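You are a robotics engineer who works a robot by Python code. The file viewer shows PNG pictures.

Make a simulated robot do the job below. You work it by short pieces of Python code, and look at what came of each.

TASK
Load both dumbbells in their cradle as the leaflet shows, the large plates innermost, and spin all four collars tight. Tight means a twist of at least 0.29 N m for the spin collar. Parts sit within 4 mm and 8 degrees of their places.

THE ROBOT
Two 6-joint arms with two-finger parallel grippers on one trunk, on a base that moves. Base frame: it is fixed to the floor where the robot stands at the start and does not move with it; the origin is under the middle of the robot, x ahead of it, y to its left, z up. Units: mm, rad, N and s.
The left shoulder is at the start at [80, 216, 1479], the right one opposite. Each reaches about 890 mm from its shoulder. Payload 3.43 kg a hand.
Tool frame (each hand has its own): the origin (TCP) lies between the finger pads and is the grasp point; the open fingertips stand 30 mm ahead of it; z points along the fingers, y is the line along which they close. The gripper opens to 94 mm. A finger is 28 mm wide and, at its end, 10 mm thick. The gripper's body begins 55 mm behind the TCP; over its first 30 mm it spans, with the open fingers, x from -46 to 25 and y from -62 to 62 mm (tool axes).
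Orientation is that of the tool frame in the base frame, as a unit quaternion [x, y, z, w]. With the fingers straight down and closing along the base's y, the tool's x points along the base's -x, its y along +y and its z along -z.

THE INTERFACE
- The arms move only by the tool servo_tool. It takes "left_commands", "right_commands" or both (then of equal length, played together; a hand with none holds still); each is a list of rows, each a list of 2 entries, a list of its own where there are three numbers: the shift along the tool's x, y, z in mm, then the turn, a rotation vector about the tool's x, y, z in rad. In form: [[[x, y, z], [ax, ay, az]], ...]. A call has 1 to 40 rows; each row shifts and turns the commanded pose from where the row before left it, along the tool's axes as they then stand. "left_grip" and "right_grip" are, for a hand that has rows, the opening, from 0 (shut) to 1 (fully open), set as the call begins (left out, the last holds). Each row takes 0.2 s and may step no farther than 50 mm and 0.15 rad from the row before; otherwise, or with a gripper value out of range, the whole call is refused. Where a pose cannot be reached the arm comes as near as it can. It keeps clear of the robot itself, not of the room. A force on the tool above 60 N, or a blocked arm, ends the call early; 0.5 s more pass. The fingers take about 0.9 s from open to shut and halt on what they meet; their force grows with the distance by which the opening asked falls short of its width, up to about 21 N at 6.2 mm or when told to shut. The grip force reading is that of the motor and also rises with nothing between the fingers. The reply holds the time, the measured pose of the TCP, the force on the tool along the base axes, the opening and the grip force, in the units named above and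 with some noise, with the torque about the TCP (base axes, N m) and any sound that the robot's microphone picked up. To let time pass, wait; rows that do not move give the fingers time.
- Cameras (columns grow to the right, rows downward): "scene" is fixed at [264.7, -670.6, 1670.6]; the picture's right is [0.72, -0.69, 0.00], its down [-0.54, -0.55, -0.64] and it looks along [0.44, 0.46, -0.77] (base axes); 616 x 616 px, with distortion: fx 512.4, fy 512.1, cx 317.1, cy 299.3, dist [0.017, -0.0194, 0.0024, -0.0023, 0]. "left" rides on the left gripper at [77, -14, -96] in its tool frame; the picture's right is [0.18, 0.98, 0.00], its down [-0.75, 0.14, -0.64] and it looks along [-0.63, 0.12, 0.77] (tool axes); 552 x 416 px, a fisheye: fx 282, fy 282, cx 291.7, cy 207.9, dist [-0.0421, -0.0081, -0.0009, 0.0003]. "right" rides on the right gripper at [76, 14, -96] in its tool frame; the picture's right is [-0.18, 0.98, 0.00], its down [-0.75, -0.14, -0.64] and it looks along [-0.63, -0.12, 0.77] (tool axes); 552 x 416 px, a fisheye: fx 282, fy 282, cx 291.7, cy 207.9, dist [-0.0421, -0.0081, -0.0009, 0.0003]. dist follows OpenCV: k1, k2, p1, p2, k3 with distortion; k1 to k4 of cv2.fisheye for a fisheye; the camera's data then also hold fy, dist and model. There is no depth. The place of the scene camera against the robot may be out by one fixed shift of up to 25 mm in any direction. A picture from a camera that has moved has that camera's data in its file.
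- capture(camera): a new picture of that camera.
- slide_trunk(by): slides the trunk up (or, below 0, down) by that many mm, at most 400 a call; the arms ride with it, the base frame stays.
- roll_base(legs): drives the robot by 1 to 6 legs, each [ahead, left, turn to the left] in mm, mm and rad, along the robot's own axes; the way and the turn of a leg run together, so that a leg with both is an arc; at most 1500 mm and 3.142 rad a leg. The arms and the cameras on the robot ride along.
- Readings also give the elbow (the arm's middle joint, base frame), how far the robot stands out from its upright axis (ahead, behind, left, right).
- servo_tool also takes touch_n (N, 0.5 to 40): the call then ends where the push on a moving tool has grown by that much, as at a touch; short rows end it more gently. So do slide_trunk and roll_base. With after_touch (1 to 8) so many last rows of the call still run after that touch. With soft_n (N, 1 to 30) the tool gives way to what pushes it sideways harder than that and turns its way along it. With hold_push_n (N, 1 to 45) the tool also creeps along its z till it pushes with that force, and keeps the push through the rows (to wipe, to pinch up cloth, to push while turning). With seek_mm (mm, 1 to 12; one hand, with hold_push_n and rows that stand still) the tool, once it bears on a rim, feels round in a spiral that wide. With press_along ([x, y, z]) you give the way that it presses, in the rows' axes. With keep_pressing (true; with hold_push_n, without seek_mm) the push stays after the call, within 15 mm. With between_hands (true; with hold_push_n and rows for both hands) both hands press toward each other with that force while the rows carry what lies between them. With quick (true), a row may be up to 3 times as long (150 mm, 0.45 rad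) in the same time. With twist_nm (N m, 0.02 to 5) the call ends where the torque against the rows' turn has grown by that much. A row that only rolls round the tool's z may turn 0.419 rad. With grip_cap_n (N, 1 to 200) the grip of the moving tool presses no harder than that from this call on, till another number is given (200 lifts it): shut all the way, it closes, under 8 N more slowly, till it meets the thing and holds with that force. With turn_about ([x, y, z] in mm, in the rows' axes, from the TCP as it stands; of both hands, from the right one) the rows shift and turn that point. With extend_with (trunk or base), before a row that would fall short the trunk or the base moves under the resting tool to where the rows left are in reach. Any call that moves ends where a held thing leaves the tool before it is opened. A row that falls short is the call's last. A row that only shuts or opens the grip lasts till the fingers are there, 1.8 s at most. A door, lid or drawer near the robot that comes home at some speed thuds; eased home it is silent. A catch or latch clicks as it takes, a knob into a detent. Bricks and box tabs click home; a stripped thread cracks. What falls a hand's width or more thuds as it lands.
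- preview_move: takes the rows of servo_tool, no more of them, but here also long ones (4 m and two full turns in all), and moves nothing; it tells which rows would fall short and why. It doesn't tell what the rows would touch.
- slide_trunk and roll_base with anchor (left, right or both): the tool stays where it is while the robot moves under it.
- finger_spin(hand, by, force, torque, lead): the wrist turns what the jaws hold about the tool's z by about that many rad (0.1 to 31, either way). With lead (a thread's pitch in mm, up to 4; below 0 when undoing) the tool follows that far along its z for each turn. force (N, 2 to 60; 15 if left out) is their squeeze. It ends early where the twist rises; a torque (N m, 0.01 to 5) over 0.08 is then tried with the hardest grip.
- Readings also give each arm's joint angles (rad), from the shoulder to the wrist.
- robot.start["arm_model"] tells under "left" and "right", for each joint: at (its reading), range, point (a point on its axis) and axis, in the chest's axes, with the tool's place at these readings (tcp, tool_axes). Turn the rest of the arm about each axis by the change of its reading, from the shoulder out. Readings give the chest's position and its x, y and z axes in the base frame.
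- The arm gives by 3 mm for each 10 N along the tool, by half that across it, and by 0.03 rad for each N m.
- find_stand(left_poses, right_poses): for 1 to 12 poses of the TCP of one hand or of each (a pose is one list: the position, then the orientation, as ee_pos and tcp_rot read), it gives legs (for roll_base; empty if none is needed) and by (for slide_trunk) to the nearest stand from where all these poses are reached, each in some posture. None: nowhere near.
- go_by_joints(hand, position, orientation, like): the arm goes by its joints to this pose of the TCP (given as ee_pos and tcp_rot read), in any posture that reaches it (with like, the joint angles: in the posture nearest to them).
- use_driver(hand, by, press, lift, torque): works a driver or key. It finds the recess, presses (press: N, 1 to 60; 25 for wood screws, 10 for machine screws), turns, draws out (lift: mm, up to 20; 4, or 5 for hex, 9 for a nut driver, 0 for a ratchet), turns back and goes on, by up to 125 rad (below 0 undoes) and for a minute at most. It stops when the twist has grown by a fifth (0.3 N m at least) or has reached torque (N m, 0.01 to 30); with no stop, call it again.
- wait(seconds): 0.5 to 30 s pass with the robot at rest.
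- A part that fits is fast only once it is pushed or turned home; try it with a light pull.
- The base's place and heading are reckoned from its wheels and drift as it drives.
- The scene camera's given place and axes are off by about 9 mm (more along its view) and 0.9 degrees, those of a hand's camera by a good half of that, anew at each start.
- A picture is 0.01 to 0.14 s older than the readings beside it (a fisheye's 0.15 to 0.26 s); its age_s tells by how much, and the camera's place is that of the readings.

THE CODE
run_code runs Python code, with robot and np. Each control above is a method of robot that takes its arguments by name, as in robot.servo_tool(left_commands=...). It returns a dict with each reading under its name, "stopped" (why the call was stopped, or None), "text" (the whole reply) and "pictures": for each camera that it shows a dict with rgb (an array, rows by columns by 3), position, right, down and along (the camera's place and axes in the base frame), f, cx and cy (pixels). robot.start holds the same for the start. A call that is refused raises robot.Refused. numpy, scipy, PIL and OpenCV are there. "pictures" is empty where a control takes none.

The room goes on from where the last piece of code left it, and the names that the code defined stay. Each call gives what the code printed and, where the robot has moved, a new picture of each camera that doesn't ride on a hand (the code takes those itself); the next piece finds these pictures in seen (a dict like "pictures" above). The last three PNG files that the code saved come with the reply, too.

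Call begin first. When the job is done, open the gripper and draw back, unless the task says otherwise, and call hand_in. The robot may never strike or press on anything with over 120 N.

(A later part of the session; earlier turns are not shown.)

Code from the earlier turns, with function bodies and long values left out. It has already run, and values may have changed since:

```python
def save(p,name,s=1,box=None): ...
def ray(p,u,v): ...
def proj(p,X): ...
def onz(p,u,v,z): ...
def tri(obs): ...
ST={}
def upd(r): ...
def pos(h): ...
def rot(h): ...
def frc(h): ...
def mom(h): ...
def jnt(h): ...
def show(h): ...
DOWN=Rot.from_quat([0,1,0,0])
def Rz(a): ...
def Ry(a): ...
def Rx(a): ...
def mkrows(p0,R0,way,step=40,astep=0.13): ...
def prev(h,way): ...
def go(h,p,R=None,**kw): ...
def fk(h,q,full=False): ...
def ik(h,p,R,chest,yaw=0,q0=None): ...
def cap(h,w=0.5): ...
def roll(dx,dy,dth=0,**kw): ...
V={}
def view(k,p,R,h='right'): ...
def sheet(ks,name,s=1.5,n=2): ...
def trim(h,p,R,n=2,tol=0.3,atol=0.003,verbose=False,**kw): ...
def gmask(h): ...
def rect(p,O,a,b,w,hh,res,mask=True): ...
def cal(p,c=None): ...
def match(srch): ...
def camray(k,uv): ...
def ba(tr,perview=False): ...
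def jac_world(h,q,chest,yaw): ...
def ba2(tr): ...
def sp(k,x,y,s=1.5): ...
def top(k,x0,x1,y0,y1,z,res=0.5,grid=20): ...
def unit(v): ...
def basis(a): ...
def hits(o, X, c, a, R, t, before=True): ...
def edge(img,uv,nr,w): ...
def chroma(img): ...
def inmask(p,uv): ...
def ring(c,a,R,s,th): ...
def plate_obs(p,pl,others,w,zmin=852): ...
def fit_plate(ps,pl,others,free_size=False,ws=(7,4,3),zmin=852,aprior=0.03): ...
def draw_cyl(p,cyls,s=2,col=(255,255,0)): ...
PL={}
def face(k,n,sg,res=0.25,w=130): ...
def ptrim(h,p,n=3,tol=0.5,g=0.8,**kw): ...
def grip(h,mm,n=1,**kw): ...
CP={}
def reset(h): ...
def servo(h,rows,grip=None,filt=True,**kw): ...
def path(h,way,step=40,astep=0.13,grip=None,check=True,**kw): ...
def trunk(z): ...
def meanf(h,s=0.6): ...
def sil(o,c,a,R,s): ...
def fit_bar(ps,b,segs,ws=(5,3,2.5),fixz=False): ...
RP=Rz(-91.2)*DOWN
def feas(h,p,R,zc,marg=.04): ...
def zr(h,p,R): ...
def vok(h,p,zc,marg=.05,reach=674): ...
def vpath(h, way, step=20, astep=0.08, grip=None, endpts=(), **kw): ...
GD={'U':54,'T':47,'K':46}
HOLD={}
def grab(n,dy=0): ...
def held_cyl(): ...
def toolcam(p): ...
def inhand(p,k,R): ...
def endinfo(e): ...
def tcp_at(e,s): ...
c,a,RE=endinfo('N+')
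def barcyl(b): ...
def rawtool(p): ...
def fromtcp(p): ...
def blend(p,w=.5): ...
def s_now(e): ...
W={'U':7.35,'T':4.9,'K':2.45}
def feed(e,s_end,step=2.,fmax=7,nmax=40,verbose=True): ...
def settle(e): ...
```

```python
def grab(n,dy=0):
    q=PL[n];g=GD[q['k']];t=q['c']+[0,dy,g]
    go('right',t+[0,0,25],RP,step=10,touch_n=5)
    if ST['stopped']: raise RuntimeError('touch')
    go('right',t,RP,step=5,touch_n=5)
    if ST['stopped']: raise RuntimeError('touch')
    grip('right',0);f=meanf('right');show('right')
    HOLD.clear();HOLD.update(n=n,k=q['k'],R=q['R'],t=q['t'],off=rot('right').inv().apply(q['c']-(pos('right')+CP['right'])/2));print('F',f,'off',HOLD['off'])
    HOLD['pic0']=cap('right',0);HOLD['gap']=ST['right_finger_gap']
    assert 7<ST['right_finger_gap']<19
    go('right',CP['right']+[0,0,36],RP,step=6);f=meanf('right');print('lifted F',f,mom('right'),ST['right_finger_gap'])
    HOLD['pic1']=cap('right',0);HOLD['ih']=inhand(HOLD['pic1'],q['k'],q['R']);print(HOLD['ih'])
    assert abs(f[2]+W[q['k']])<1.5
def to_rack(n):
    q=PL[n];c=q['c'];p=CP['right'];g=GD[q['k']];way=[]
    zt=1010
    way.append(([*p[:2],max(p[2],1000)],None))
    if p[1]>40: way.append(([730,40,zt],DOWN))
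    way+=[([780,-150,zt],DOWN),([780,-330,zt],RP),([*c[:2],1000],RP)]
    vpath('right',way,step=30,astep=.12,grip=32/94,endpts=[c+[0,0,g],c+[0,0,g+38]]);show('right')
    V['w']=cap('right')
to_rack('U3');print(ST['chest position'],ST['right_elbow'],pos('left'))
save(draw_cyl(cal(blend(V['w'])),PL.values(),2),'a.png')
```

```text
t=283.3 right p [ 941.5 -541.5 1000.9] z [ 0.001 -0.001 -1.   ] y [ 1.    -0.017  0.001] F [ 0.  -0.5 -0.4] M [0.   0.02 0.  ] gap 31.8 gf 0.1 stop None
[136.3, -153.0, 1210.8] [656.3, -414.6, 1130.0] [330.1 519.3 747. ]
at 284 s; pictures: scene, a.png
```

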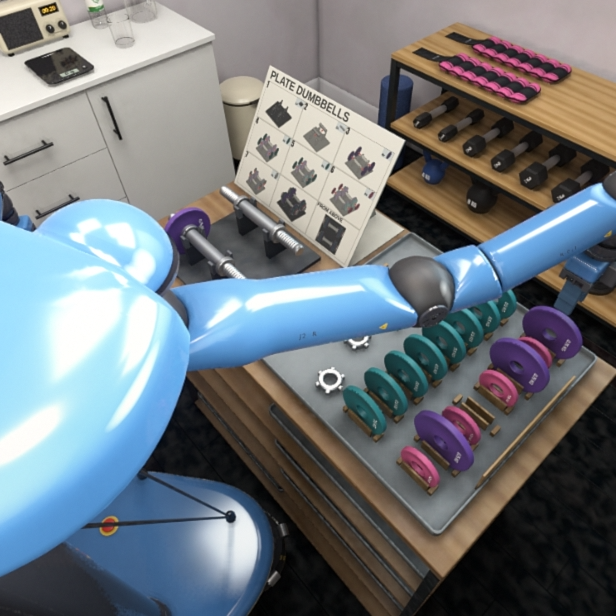

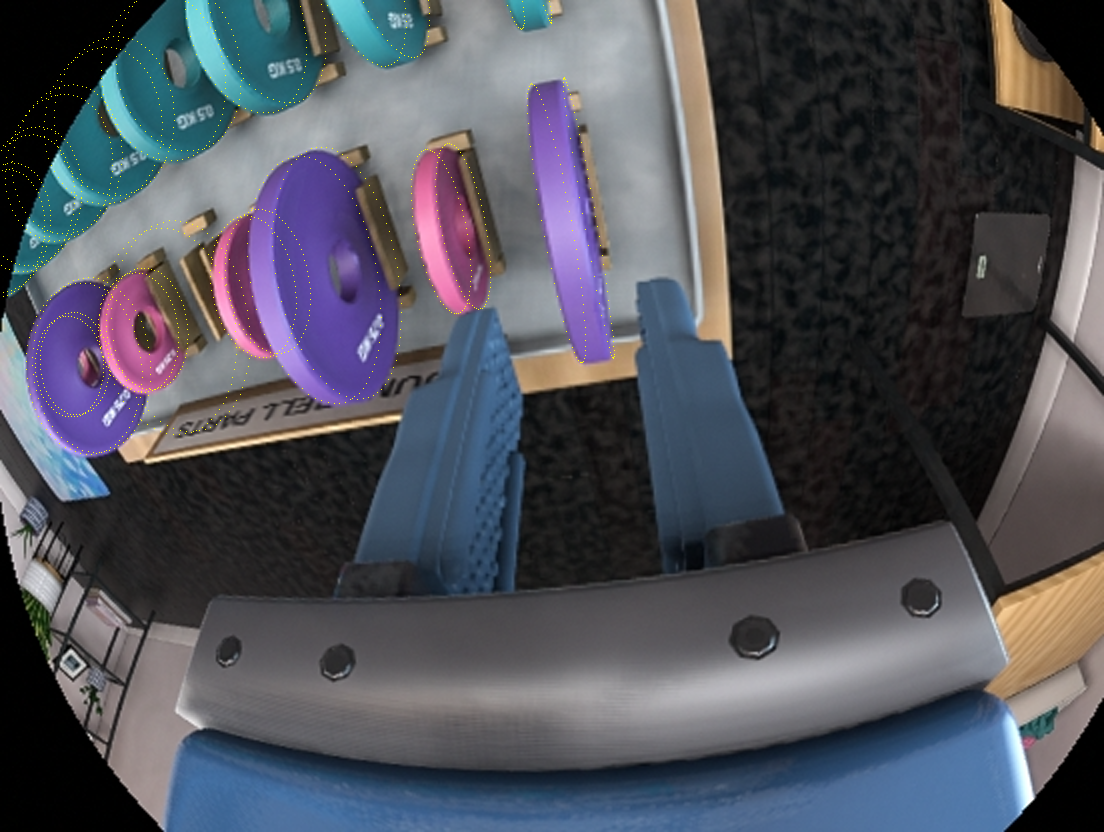

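```python
ECOR={e:np.array([0,0,2.0]) for e in('N+','N-','F+','F-')}
def carry(e,zt):
    HOLD['cor']=ECOR[e].copy();HOLD['off'][0]=(HOLD['off'][0]+2*HOLD['ih']['x_bis'])/3
    c,a,RE=endinfo(e);t=tcp_at(e,137.5+8+10);p=CP['right']
    way=[]
    if HOLD['k']!='T': way+=[([*p[:2],zt],RP),([780,-330,zt],RP),([780,-170,zt],RE)]
    if e[1]=='+':
        way+=[([740,20,zt],RE)]
        if e[0]=='N': way+=[([700,100,zt],RE)]
        way+=[([*t[:2],zt],RE),(t,RE)]
    else: way+=[([760,-130,1000],RE),([t[0],-120,985],RE),(t,RE)]
    vpath('right',way,endpts=[tcp_at(e,76),tcp_at(e,76)+[0,0,45]]);show('right')
    # settle the estimate of the commanded pose
    for d in(1.5,-1.5): go('right',t+a*d,RE,check=False)
    V['x']=cap('right');ih=inhand(V['x'],HOLD['k'],HOLD['R']);print(ih,s_now(e))
    assert abs(ih['x_bis']-HOLD['ih']['x_bis'])<1.5
def start_on(e,s_in=122):
    c,a,RE=endinfo(e)
    r=go('right',tcp_at(e,s_in),RE,step=1.5,touch_n=3,filt=False)
    if r['stopped']: CP['right']=(CP['right']+pos('right'))/2
    return feed(e,s_in)
grab('U3');carry('F+',1040);print(start_on('F+'))
save(cap('right',0),'a.png',1.5)
```

```text
t=289.2 right p [ 942.4 -538.5  934.9] z [-0.003  0.    -1.   ] y [ 1.    -0.02  -0.003] F [-0.4  0.3  0.7] M [ 0.02  0.08 -0.02] gap 16.0 gf 21.0 stop None
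F [-0.37  0.54 -0.3 ] off [-0.943 -0.045 54.017]
lifted F [ 0.02 -0.1  -7.08] [-0.01  0.01  0.03] 16.0
{'x_bis': np.float64(-0.07), 'x_near': np.float64(-0.65), 'free': array([-0.82, 55.51]), 'Rz': np.float64(55.42)}
t=316.6 right p [739.7 218.1 957. ] z [ 0.002 -0.002 -1.   ] y [ 0.022  1.    -0.002] F [-0.2  0.8 -7. ] M [0.   0.01 0.  ] gap 16.0 gf 21.2 stop None
{'x_bis': np.float64(-0.22), 'x_near': np.float64(-0.59), 'free': array([-0.7 , 54.98]), 'Rz': np.float64(55.62)} (np.float64(153.5), array([-0.7,  1.8]))
STOPPED stopped in row 17 (right hand): the force on the tool changed by as much as was asked; the commanded pose now lies on the row's line, as far along as the tool got
133.3 [-0.  1.] Fa -0.5 [ 0.4 -1.2]
131.3 [0.4 1.5] Fa 0.6 [ 0.2 -2.1]
129.4 [0.5 0.9] Fa -0.4 [-0.2  0. ]
129.1 [-0.4  2.2] Fa 0.3 [-0.2 -0.8]
124.9 [-0.4  1. ] Fa 0.1 [-0. -0.]
124.7 [-0.3  0.5] Fa -0.0 [0.1 0.2]
122.4 [1.  0.3] Fa -0.2 [-0.3  0. ]
True
at 329 s; pictures: scene, a.png
```

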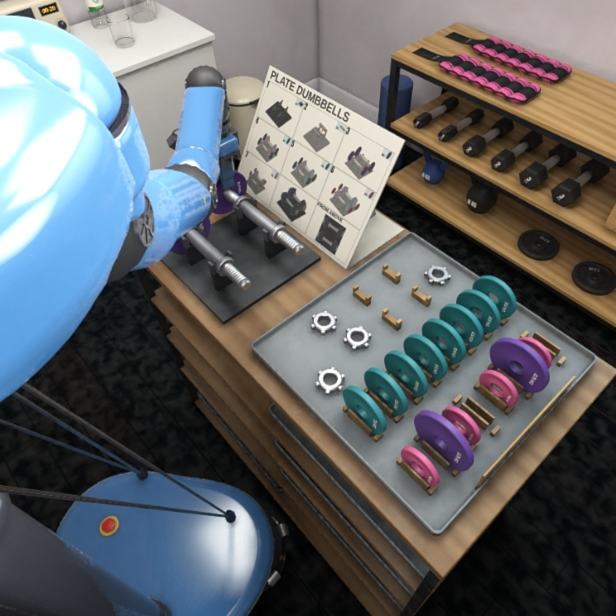

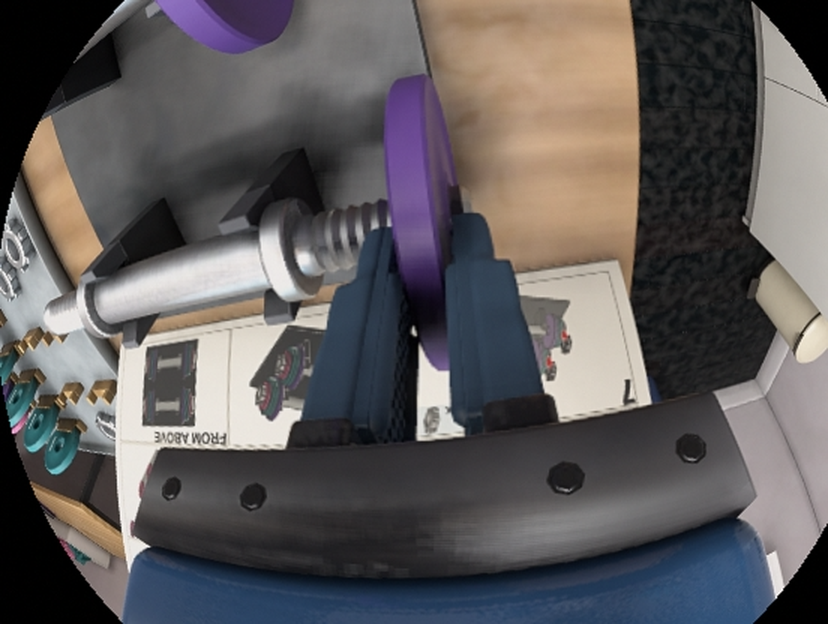

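```python
def finish_U(e):
    c,a,RE=endinfo(e)
    ok=feed(e,86,step=4,verbose=False);print(ok,s_now(e),HOLD['cor']);assert ok
    feed(e,68,step=1.5,fmax=2.5,verbose=False);print('seat',s_now(e),meanf('right'))
    settle(e);grip('right',26)
    go('right',CP['right']+[0,0,42],RE,step=8,touch_n=4);show('right')
    V['after'+e]=cap('right');save(V['after'+e],'a.png',1.5)
go('right',CP['right']+[0,0,-.5],None,check=False,filt=False)
finish_U('F+');ECOR['F+']=np.array([0,0,0.])
to_rack('U2');save(draw_cyl(cal(blend(V['w'])),PL.values(),1.5),'b.png')
```

```text
True (np.float64(85.5), array([1.6, 1. ])) [-0.215  0.     0.649]
seat (np.float64(74.0), array([1.2, 1.9])) [-0.38  3.34 -7.21]
settled (np.float64(73.9), array([-0.6,  0.3])) [ 0.85  2.76 -3.23]
t=356.1 right p [739.5 137.3 994.7] z [ 0.004  0.008 -1.   ] y [0.022 1.    0.008] F [-0.1  0.6  0.1] M [ 0.01  0.02 -0.01] gap 26.4 gf 0.0 stop None
t=367.0 right p [ 839.5 -536.7  999.9] z [-0.004  0.001 -1.   ] y [ 1.    -0.02  -0.004] F [ 0.1 -0.7 -0.2] M [ 0.03  0.   -0.02] gap 31.9 gf 0.0 stop None
at 368 s; pictures: scene, a.png, b.png
```

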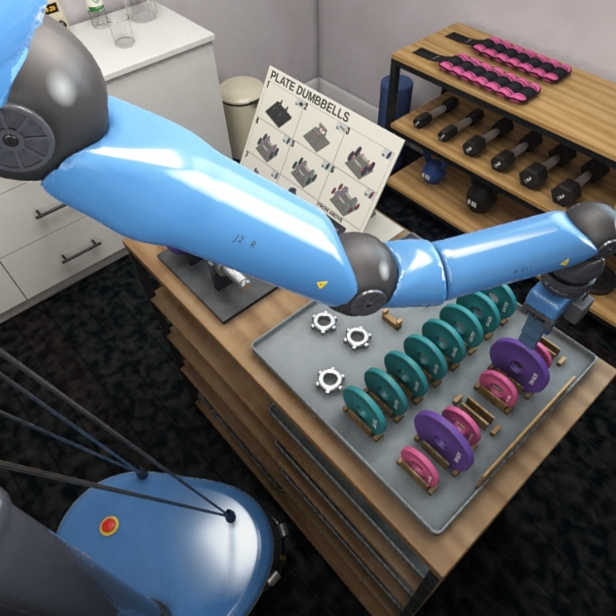

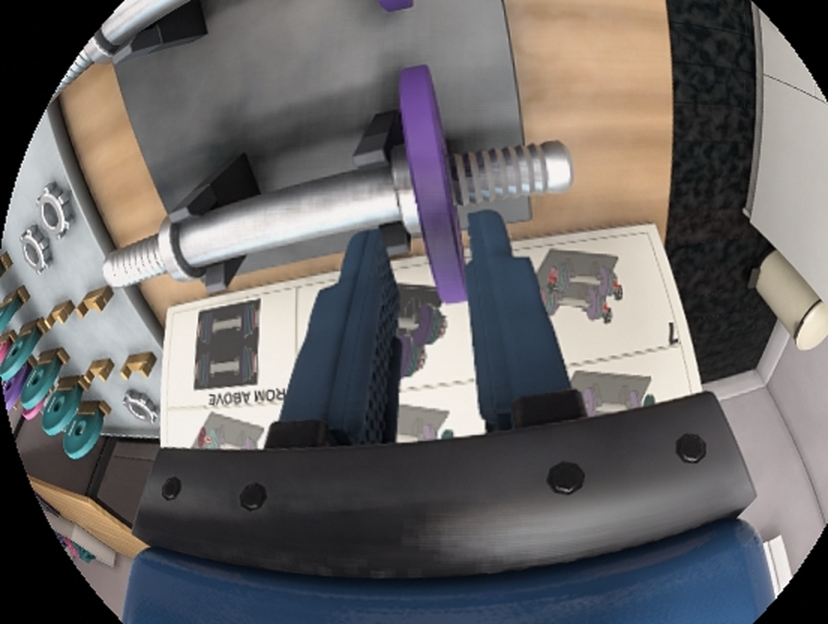

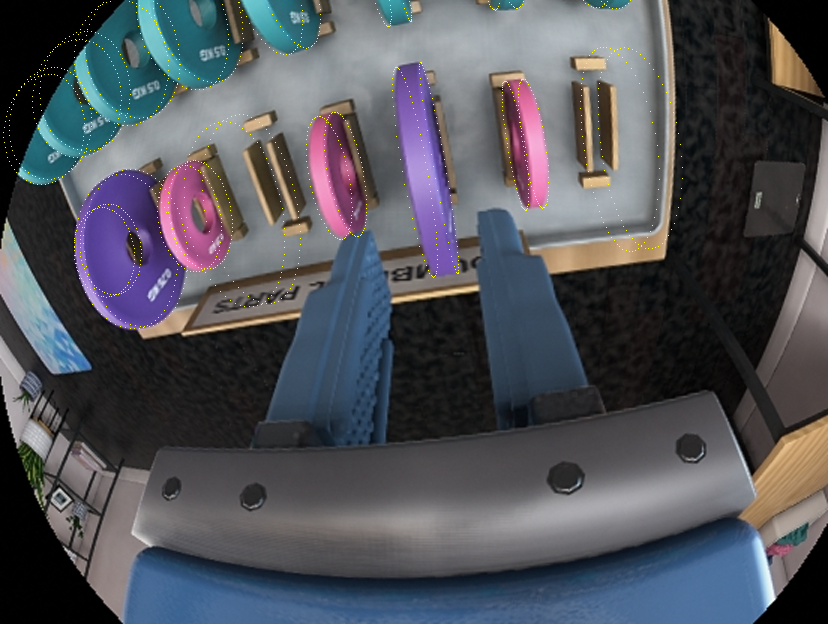

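```python
ECOR['F-']=np.array([0,0,1.]);ECOR['N-']=np.array([0,0,1.5])
grab('U2');carry('F-',1040);ok=start_on('F-');print(ok,HOLD['cor'])
if ok: finish_U('F-')
```

```text
t=372.3 right p [ 836.9 -537.7  931.2] z [-0.006  0.    -1.   ] y [ 1.    -0.02  -0.006] F [-1.2  1.1  1.4] M [-0.01  0.02 -0.02] gap 15.6 gf 20.5 stop None
F [-0.19  0.22 -0.1 ] off [-0.081  0.457 51.811]
lifted F [-0.04 -0.03 -7.35] [-0.01  0.02 -0.03] 15.6
{'x_bis': np.float64(0.97), 'x_near': np.float64(0.31), 'free': array([ 0.13, 53.47]), 'Rz': np.float64(55.34)}
t=385.7 right p [736.6 -87.6 953.4] z [-0.002  0.002 -1.   ] y [0.018 1.    0.002] F [-0.5  0.7 -7.7] M [ 0.02 -0.03 -0.02] gap 15.6 gf 20.9 stop None
{'x_bis': np.float64(1.29), 'x_near': np.float64(0.47), 'free': array([ 0.25, 53.87]), 'Rz': np.float64(55.19)} (np.float64(154.2), array([0.5, 1. ]))
STOPPED stopped in row 17 (right hand): the force on the tool changed by as much as was asked; the commanded pose now lies on the row's line, as far along as the tool got
131.8 [0.  1.9] Fa -0.7 [ 1.1 -0.4]
129.1 [-0.1  0.6] Fa -0.2 [0.2 0.1]
126.9 [1.2 2.8] Fa 0.3 [-0.3 -2.4]
126.8 [1.5 2.1] Fa -0.5 [-0.2 -0. ]
123.8 [0.9 1.9] Fa -0.0 [-0.   0.2]
122.1 [2.  1.8] Fa -0.3 [-0.  -0.2]
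True [0.369 0.    0.17 ]
True (np.float64(84.6), array([0.6, 0.7])) [0.369 0.    0.17 ]
seat (np.float64(77.5), array([1.5, 2.6])) [ 0.66 -4.23 -6.75]
settled (np.float64(76.4), array([-0.2,  1. ])) [-0.07 -5.77 -2.17]
t=422.4 right p [737.2  -9.9 995.3] z [ 0.006  0.004 -1.   ] y [0.024 1.    0.004] F [0.3 0.5 0.6] M [0.01 0.01 0.04] gap 25.8 gf 0.1 stop None
at 423 s; pictures: scene, a.png
```

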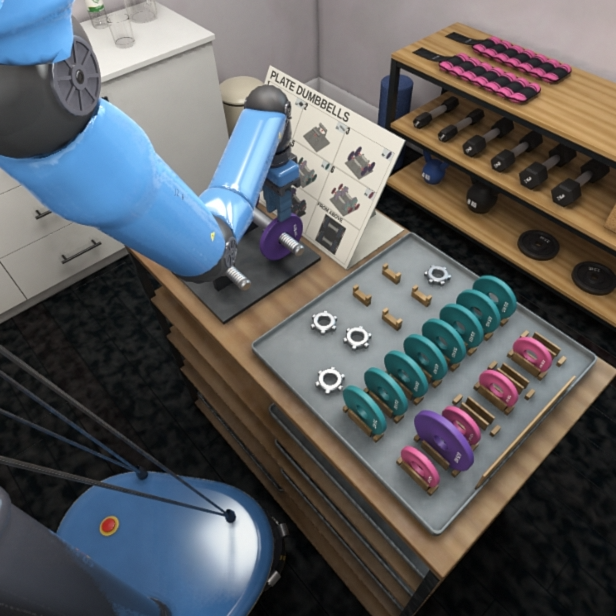

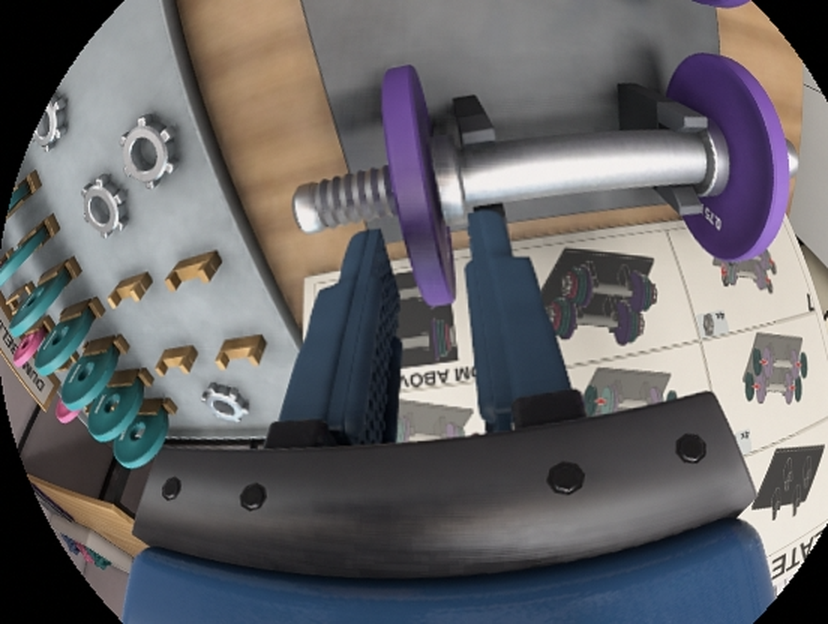

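```python
def zmax(p,h='right'):
    return max(z for z in range(900,1200,2) if vok(h,[p[0],p[1],z],1502))
print([zmax(p) for p in([628,-533],[680,-534],[760,-535],[780,-330],[780,-170],[596,-120],[596,-10],[740,-10],[579,-407],[631,-408],[576,-531],[680,-300])])
def carry(e,zt,pre=None):
    HOLD['cor']=ECOR[e].copy();HOLD['off'][0]=(HOLD['off'][0]+2*HOLD['ih']['x_bis'])/3
    c,a,RE=endinfo(e);t=tcp_at(e,137.5+8+10);p=CP['right']
    way=list(pre) if pre else [([*p[:2],zt],RP)]
    if HOLD['k']!='T': way+=[([780,-330,zt],RP)]
    if e[1]=='+':
        way+=[([790,-170,zt],RE),([745,-60,zt],RE),([740,20,zt],RE)]
        if e[0]=='N': way+=[([700,100,zt],RE)]
        way+=[([*t[:2],zt],RE),(t,RE)]
    else: way+=[([750,-170,1000],RE),([t[0],-120,980],RE),(t,RE)]
    vpath('right',way,endpts=[tcp_at(e,76),tcp_at(e,76)+[0,0,42]]);show('right')
    for d in(1.5,-1.5): go('right',t+a*d,RE,check=False)
    V['x']=cap('right');ih=inhand(V['x'],HOLD['k'],HOLD['R']);print(ih,s_now(e))
    assert abs(ih['x_bis']-HOLD['ih']['x_bis'])<1.5
to_rack('U0');save(draw_cyl(cal(blend(V['w'])),PL.values(),1.5),'b.png')
grab('U0')
```

```text
[1028, 1040, 1072, 1046, 1050, 1018, 1024, 1064, 1018, 1018, 1020, 1020]
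  off by [-1.9  -1.32 -5.7 ]
t=429.3 right p [ 626.7 -534.5  994.3] z [ 0.001 -0.001 -1.   ] y [ 1.    -0.023  0.001] F [-0.5  0.4  0. ] M [ 0.03  0.01 -0.01] gap 31.9 gf 0.1 stop None
t=434.4 right p [ 629.1 -532.7  936.3] z [-0.006  0.009 -1.   ] y [ 1.    -0.023 -0.006] F [ 0.2 -0.5  0.5] M [-0.02 -0.01 -0.02] gap 16.0 gf 20.9 stop None
F [ 0.61 -0.14 -0.35] off [-0.816  0.223 54.711]
lifted F [-0.13 -0.16 -7.25] [0.02 0.01 0.02] 16.0
{'x_bis': np.float64(-0.77), 'x_near': np.float64(-1.46), 'free': array([-1.66, 56.48]), 'Rz': np.float64(55.32)}
at 437 s; pictures: scene, b.png
```

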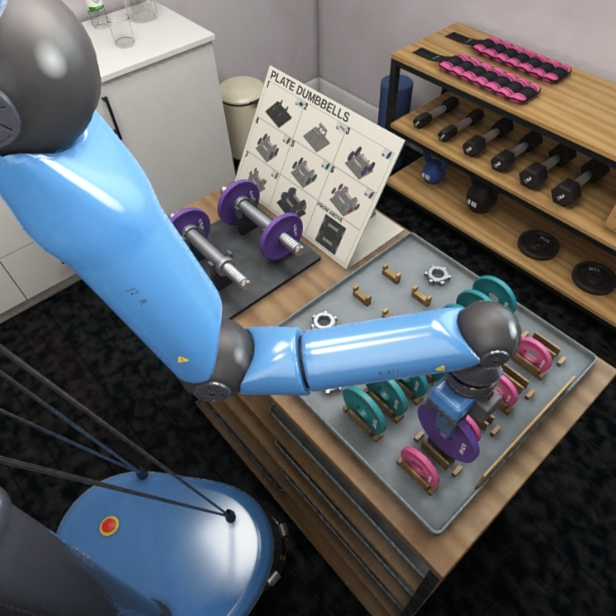

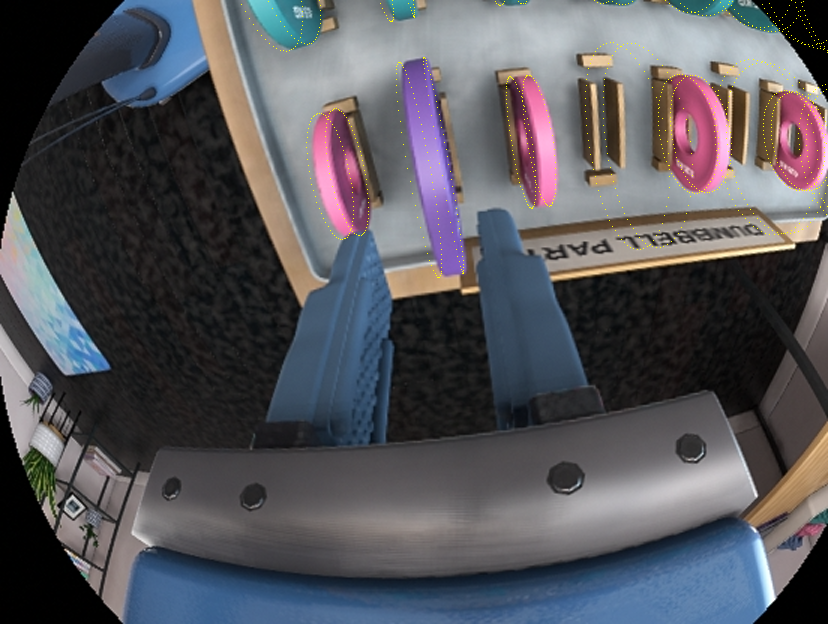

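```python
p=CP['right']
carry('N-',1040,pre=[([*p[:2],1022],RP),([690,-534,1030],RP),([760,-535,1042],RP)]);ok=start_on('N-');print(ok,HOLD['cor'])
if ok: finish_U('N-')
```

```text
t=448.6 right p [594.  -88.  962.2] z [-0.006  0.    -1.   ] y [ 0.022  1.    -0.   ] F [-0.1  0.5 -7.4] M [-0.02 -0.01 -0.01] gap 16.0 gf 20.7 stop None
{'x_bis': np.float64(-0.68), 'x_near': np.float64(-1.32), 'free': array([-1.52, 56.37]), 'Rz': np.float64(55.36)} (np.float64(153.7), array([-0.8,  3.2]))
124.0 [-0.4  1.5] Fa 0.1 [ 0.  -0.2]
121.2 [-0.7  1.6] Fa 0.2 [0.2 0.1]
True [0.  0.  1.5]
True (np.float64(86.1), array([0. , 2.2])) [0.   0.   1.16]
seat (np.float64(75.9), array([-0.8,  1.5])) [-0.58 -2.92 -7.27]
settled (np.float64(75.8), array([-0.7,  1.4])) [ 0.08 -3.03 -3.22]
t=481.9 right p [597.   -9.  996.8] z [-0.    -0.002 -1.   ] y [ 0.026  1.    -0.002] F [ 0.3 -0.1  0.5] M [-0.01  0.01  0.  ] gap 25.8 gf 0.0 stop None
at 482 s; pictures: scene, a.png
```

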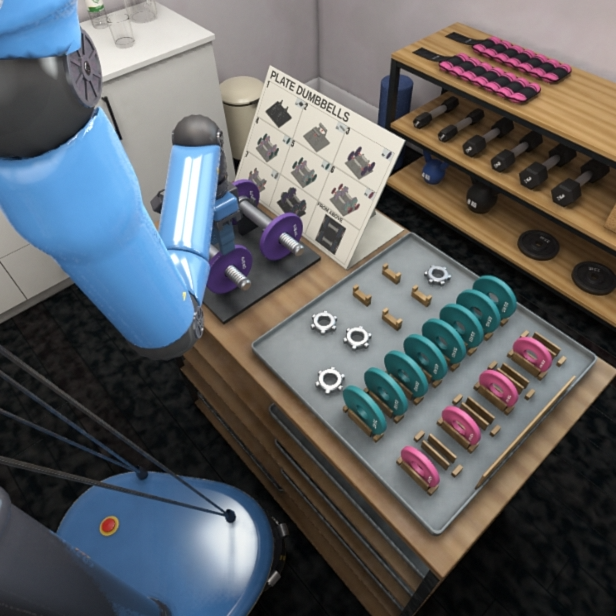

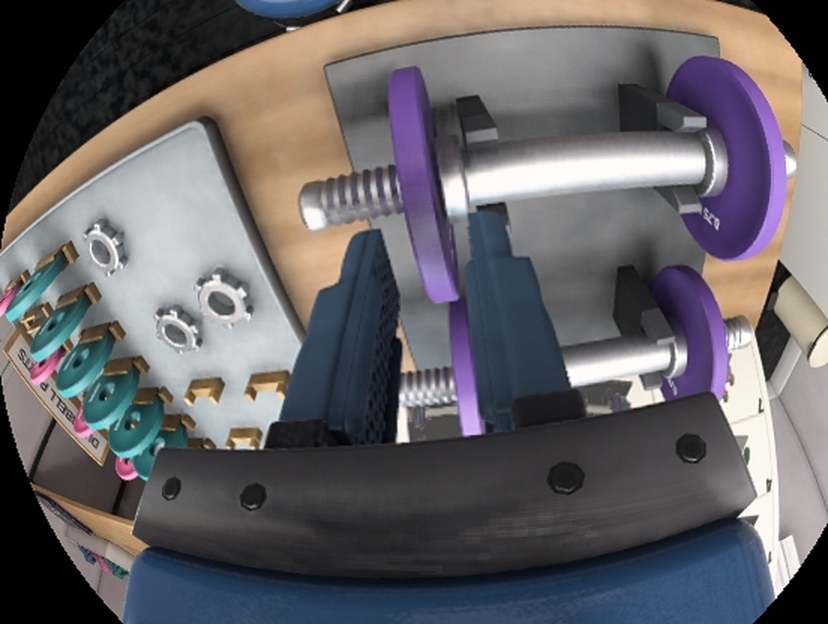

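```python
FACE={'N+':82,'F+':80.5,'F-':82.5,'N-':82}
ECOR={'N+':np.array([0,0,2.]),'F+':np.array([0,0,.3]),'F-':np.array([.5,0,.7]),'N-':np.array([0,0,1.3])}
GD['T']=49;GD['K']=50
def carry2(e):
    HOLD['cor']=ECOR[e].copy();HOLD['off'][0]=(HOLD['off'][0]+2*HOLD['ih']['x_bis'])/3
    c,a,RE=endinfo(e);t=tcp_at(e,137.5+8+10);p=CP['right']
    way=[([*p[:2],1008],RP),([p[0],-300,1008],RP)]
    if e[1]=='+':
        way+=[([800,-170,1045],RE),([795,-70,1062],RE),([790,-10,1072],RE)]
        if e[0]=='N': way+=[([700,105,1070],RE),([670,t[1]+3,1068],RE),([t[0],t[1]+3,1030],RE)]
        else: way+=[([760,110,1072],RE),([t[0],t[1]+3,1072],RE)]
        way+=[(t,RE)]
    else: way+=[([(t[0]+min(p[0],800))/2,-190,995],RE),([t[0],-120,975],RE),(t,RE)]
    vpath('right',way,endpts=[tcp_at(e,100),tcp_at(e,100)+[0,0,45]]);show('right')
    for d in(1.5,-1.5): go('right',t+a*d,RE,check=False)
    V['x']=cap('right');ih=inhand(V['x'],HOLD['k'],HOLD['R']);print(ih,s_now(e))
    assert abs(ih['x_bis']-HOLD['ih']['x_bis'])<1.5
def to_rack(n):
    q=PL[n];c=q['c'];p=CP['right'];g=GD[q['k']];way=[]
    zt=1010
    way.append(([*p[:2],zt],None))
    if p[1]>40: way.append(([730,40,zt],DOWN))
    xm=float(np.clip(c[0],640,800))
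    way+=[([xm,-150,zt],DOWN),([xm,-330,zt],RP),([*c[:2],1000],RP),([*c[:2],985],RP)]
    vpath('right',way,step=30,astep=.12,grip=32/94,endpts=[c+[0,0,g],c+[0,0,g+38]]);show('right')
    for d in(1.5,-1.5): go('right',[c[0],c[1]+d,985],RP,check=False)
    V['w']=cap('right')
to_rack('T7');save(draw_cyl(cal(blend(V['w'])),[PL['T7']],1.5),'b.png')
grab('T7');carry2('F+');ok=start_on('F+');print(ok,HOLD['cor'])
save(cap('right',0),'a.png',1.5)
```

```text
t=492.7 right p [ 942.  -413.4  985.9] z [ 0.004  0.001 -1.   ] y [ 1.    -0.02   0.004] F [-0.8 -0.2  0.1] M [-0.02  0.01  0.  ] gap 32.0 gf 0.1 stop None
t=499.3 right p [ 944.2 -415.4  920.7] z [-0.009 -0.003 -1.   ] y [ 1.    -0.018 -0.008] F [-0.1 -0.5 -0.3] M [ 0.03  0.   -0.02] gap 14.8 gf 21.3 stop None
F [-0.35 -0.06  0.37] off [ 0.629  0.112 48.349]
lifted F [ 0.04 -0.03 -4.71] [0.   0.03 0.01] 14.8
{'x_bis': np.float64(0.34), 'x_near': np.float64(0.24), 'free': array([ 0.19, 48.64]), 'Rz': np.float64(47.4)}
t=521.5 right p [738.8 221.7 950.1] z [ 0.004  0.002 -1.   ] y [0.018 1.    0.002] F [-0.4  0.7 -5.2] M [-0.04 -0.02 -0.01] gap 14.8 gf 20.8 stop None
{'x_bis': np.float64(-0.22), 'x_near': np.float64(0.18), 'free': array([ 0.37, 47.23]), 'Rz': np.float64(47.89)} (np.float64(153.7), array([-0.1,  0.7]))
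118.7 [0.1 1.4] Fa -0.2 [-0.1 -0.3]
True [0.  0.  0.3]
at 529 s; pictures: scene, b.png, a.png
```

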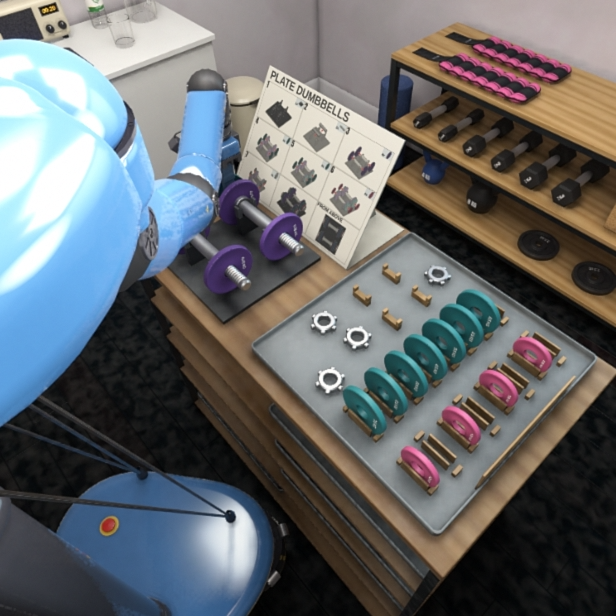

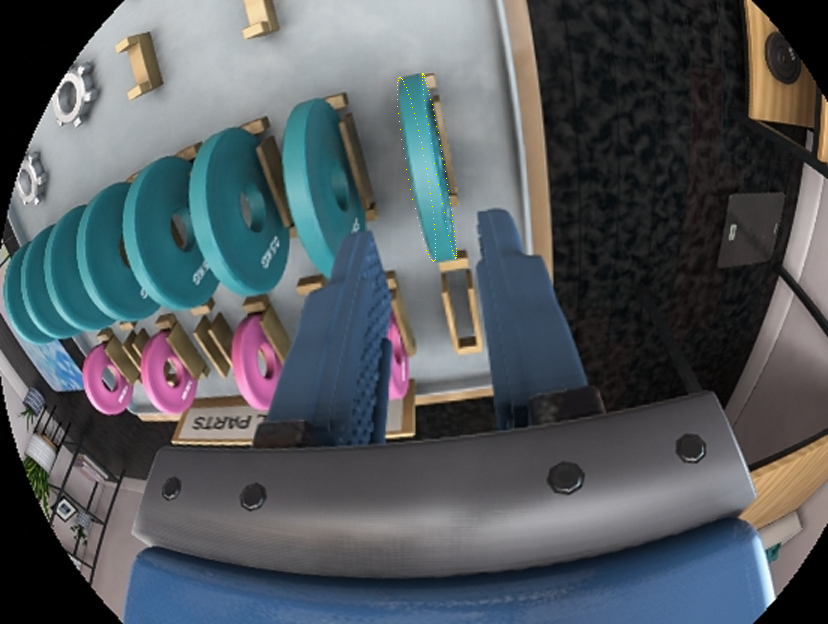

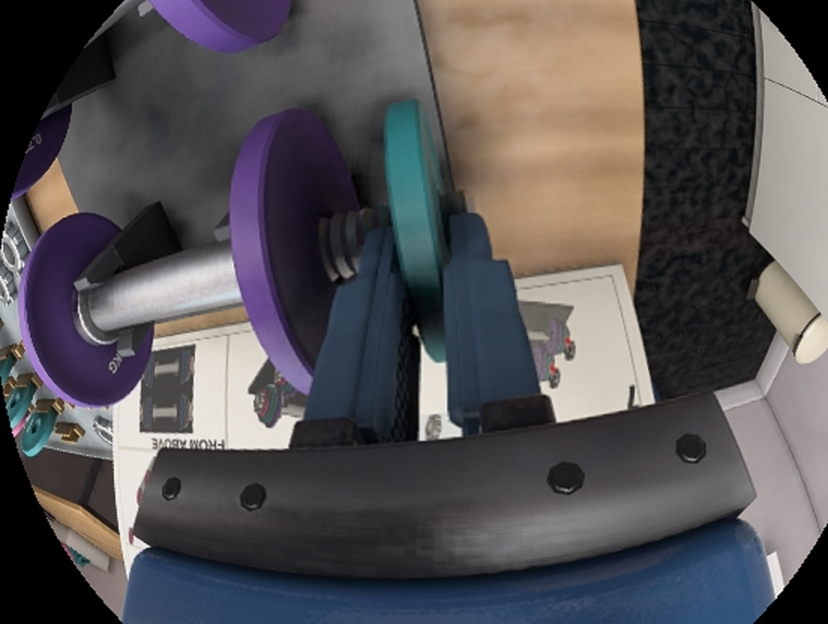

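```python
def s_tcp(e):
    c,a,R=endinfo(e);return float((pos('right')+rot('right').apply([0,0,20])-c)@a)
def release_push(e,thick,s_rel,fpush=5.5):
    c,a,RE=endinfo(e)
    ok=feed(e,s_rel+3,step=3,verbose=False,fmax=4);ok=ok and feed(e,s_rel,step=1.5,verbose=False,fmax=3);print(ok,s_now(e),HOLD['cor']);assert ok
    settle(e);s0=s_now(e)[0];op=21;grip('right',op);show('right')
    r=go('right',CP['right']+[0,0,38],RE,step=8,touch_n=4);assert not r['stopped']
    HOLD['rel']=cap('right')
    zc=ECOR[e][2];s1=s0+thick/2+op/2+10+5
    P=lambda s,r: c+a*s+[0,0,r+zc]
    go('right',P(s1,87),RE,step=15)
    r=go('right',P(s1,48),RE,step=5,touch_n=3);assert not r['stopped']
    s_home=FACE[e]+thick+op/2+10
    r=go('right',P(s_home+4,48),RE,step=2,touch_n=fpush);print('push',s_tcp(e),s_home,meanf('right'))
    for i in range(14):
        f=meanf('right',0.5)
        if f@a>fpush: break
        go('right',CP['right']-a*1.0,RE,check=False,filt=False)
    sface=s_tcp(e)-op/2-10;print('home: face',round(sface,1),'expected',FACE[e]+thick,'F',f)
    HOLD['pushpic']=cap('right',0)
    go('right',CP['right']+a*6,RE,check=False,filt=False)
    # look from above with the camera in the plane of the gap
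    go('right',CP['right']+[0,0,45],RE,step=15)
    sgn=1 if e[1]=='+' else -1
    go('right',c+a*FACE[e]+[0,-15,100],RE,step=20)
    V['after'+e]=cap('right');save(V['after'+e],'a.png',4,(170,0,400,230))
    return sface
sf=release_push('F+',11,FACE['F+']+27)
save(np.hstack([HOLD['rel']['rgb'][:300],HOLD['pushpic']['rgb'][:300]]),'b.png',1.5)
```

```text
True (np.float64(107.4), array([-0.5,  0.5])) [0.  0.  0.3]
settled (np.float64(108.3), array([-0. , -0.5])) [ 1.03  0.93 -1.95]
t=539.4 right p [739.5 173.  947.9] z [ 0.     0.004 -1.   ] y [0.022 1.    0.004] F [0.7 0.4 0.3] M [0.01 0.   0.02] gap 21.2 gf 0.1 stop None
push 116.96001752748371 112.0 [0.16 1.72 1.57]
home: face 90.5 expected 91.5 F [-0.22  5.55  2.47]
at 559 s; pictures: scene, a.png, b.png
```

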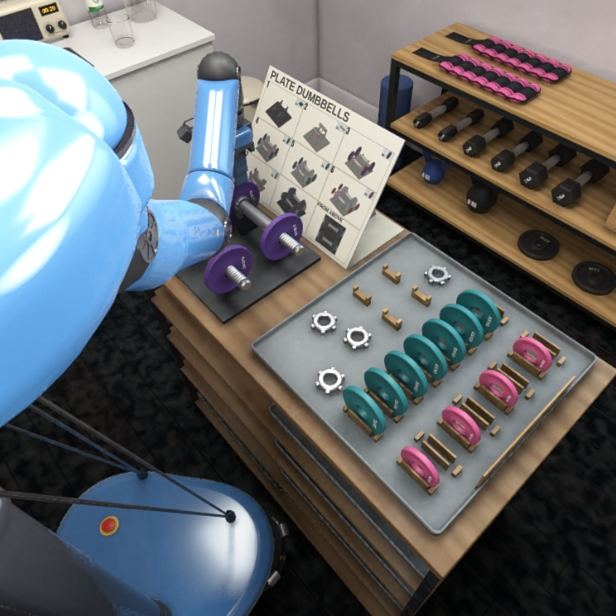

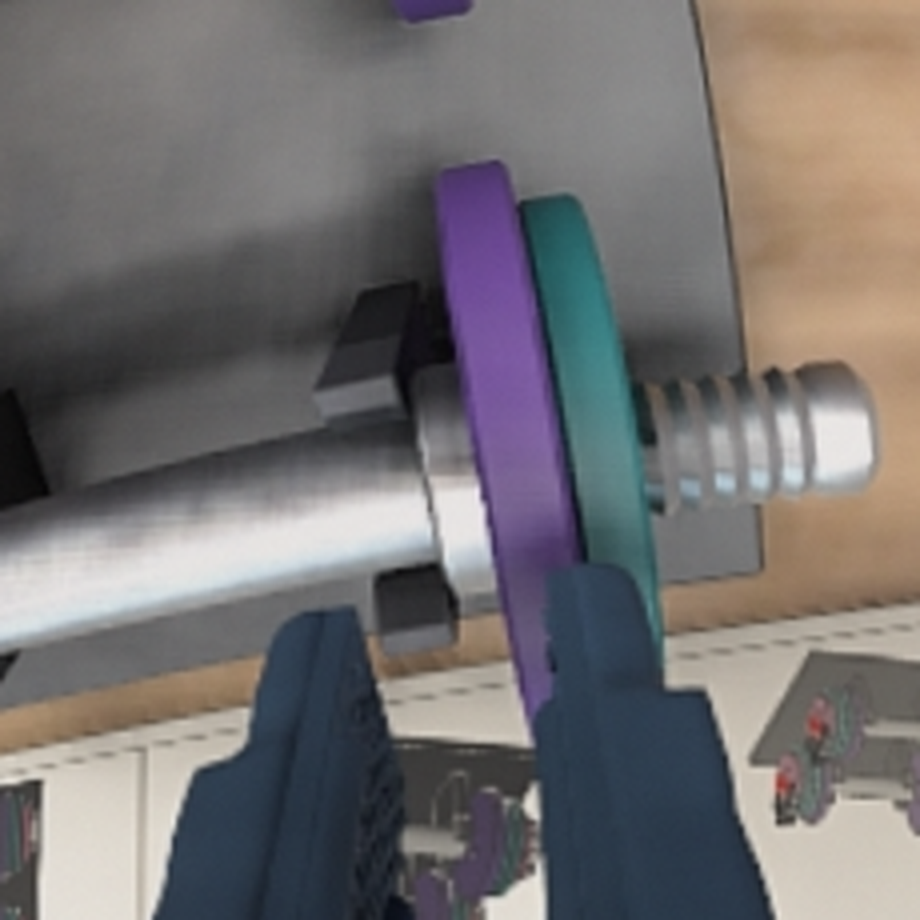

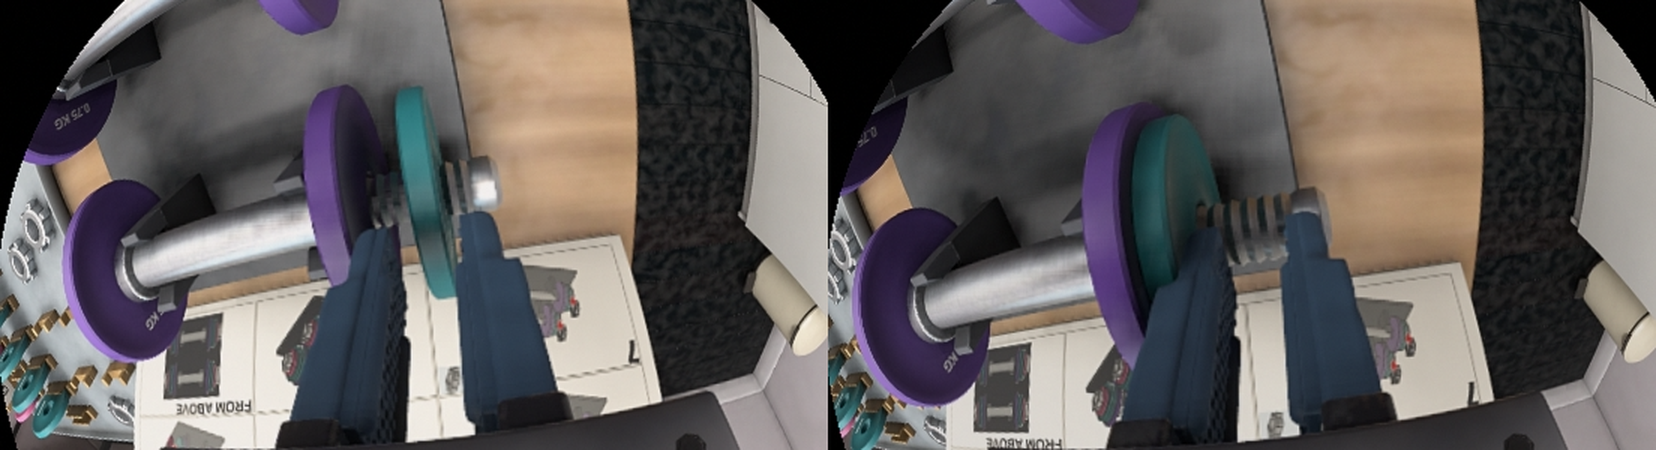

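```python
FACE['F+']=91.3
def load(n,e,thick,rel):
    to_rack(n);grab(n);carry2(e);ok=start_on(e,max(122,FACE[e]+rel+2));print('on',ok,HOLD['cor'])
    assert ok
    sf=release_push(e,thick,FACE[e]+rel)
    FACE[e]=(FACE[e]+thick+sf)/2;print(FACE)
load('T6','N+',11,27)
```

```text
t=568.6 right p [ 892.1 -413.9  987.4] z [-0.001 -0.001 -1.   ] y [ 1.    -0.02  -0.001] F [ 0.1  0.6 -0.6] M [0.01 0.02 0.03] gap 31.8 gf 0.0 stop None
t=575.0 right p [ 892.  -414.1  924.1] z [ 0.004  0.001 -1.   ] y [ 1.    -0.02   0.004] F [0.9 0.1 3.1] M [ 0.03 -0.09 -0.02] gap 10.6 gf 21.1 stop None
F [1.13 0.12 2.75] off [ 0.329 -0.084 50.476]
lifted F [-0.1  -0.09 -4.89] [-0.03 -0.01 -0.01] 10.6
{'x_bis': np.float64(-2.65), 'x_near': np.float64(-0.09), 'free': array([ 1.11, 43.48]), 'Rz': np.float64(50.03)}
t=592.3 right p [599.8 221.8 954.6] z [-0.    -0.002 -1.   ] y [ 0.02   1.    -0.002] F [ 1.2  0.2 -4.6] M [-0.02  0.02  0.  ] gap 10.6 gf 21.0 stop None
{'x_bis': np.float64(-0.53), 'x_near': np.float64(-0.02), 'free': array([ 0.22, 49.04]), 'Rz': np.float64(48.0)} (np.float64(153.2), array([0.1, 3.6]))
Traceback (most recent call last):
  File "code52", line 8, in <module>
    load('T6','N+',11,27)
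    ~~~~^^^^^^^^^^^^^^^^^
  File "code52", line 4, in load
    to_rack(n);grab(n);carry2(e);ok=start_on(e,max(122,FACE[e]+rel+2));print('on',ok,HOLD['cor'])
                       ~~~~~~^^^
  File "code50", line 18, in carry2
    assert abs(ih['x_bis']-HOLD['ih']['x_bis'])<1.5
           ^^^^^^^^^^^^^^^^^^^^^^^^^^^^^^^^^^^^^^^^
AssertionError
at 594 s; pictures: scene
```

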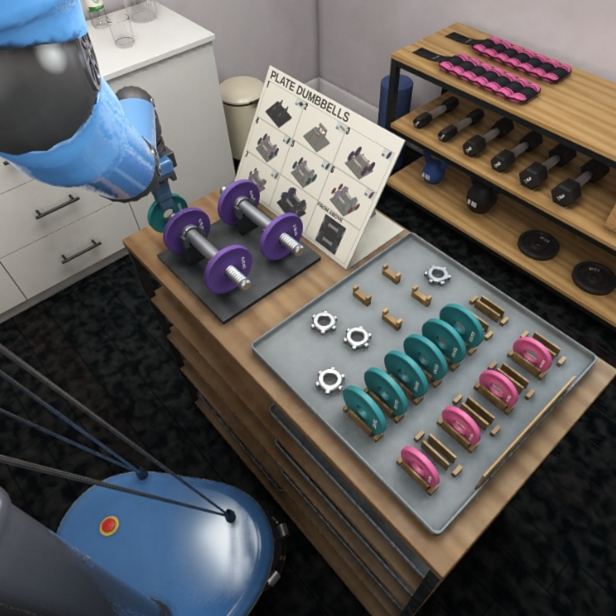

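```python
save(np.hstack([draw_cyl(toolcam(p),[dict(held_cyl(),c=np.array([0,0,HOLD['off'][2]]))],3)[:900,500:1200] for p in(HOLD['pic0'],V['x'])]),'a.png')
```

```text
at 594 s; pictures: a.png
```

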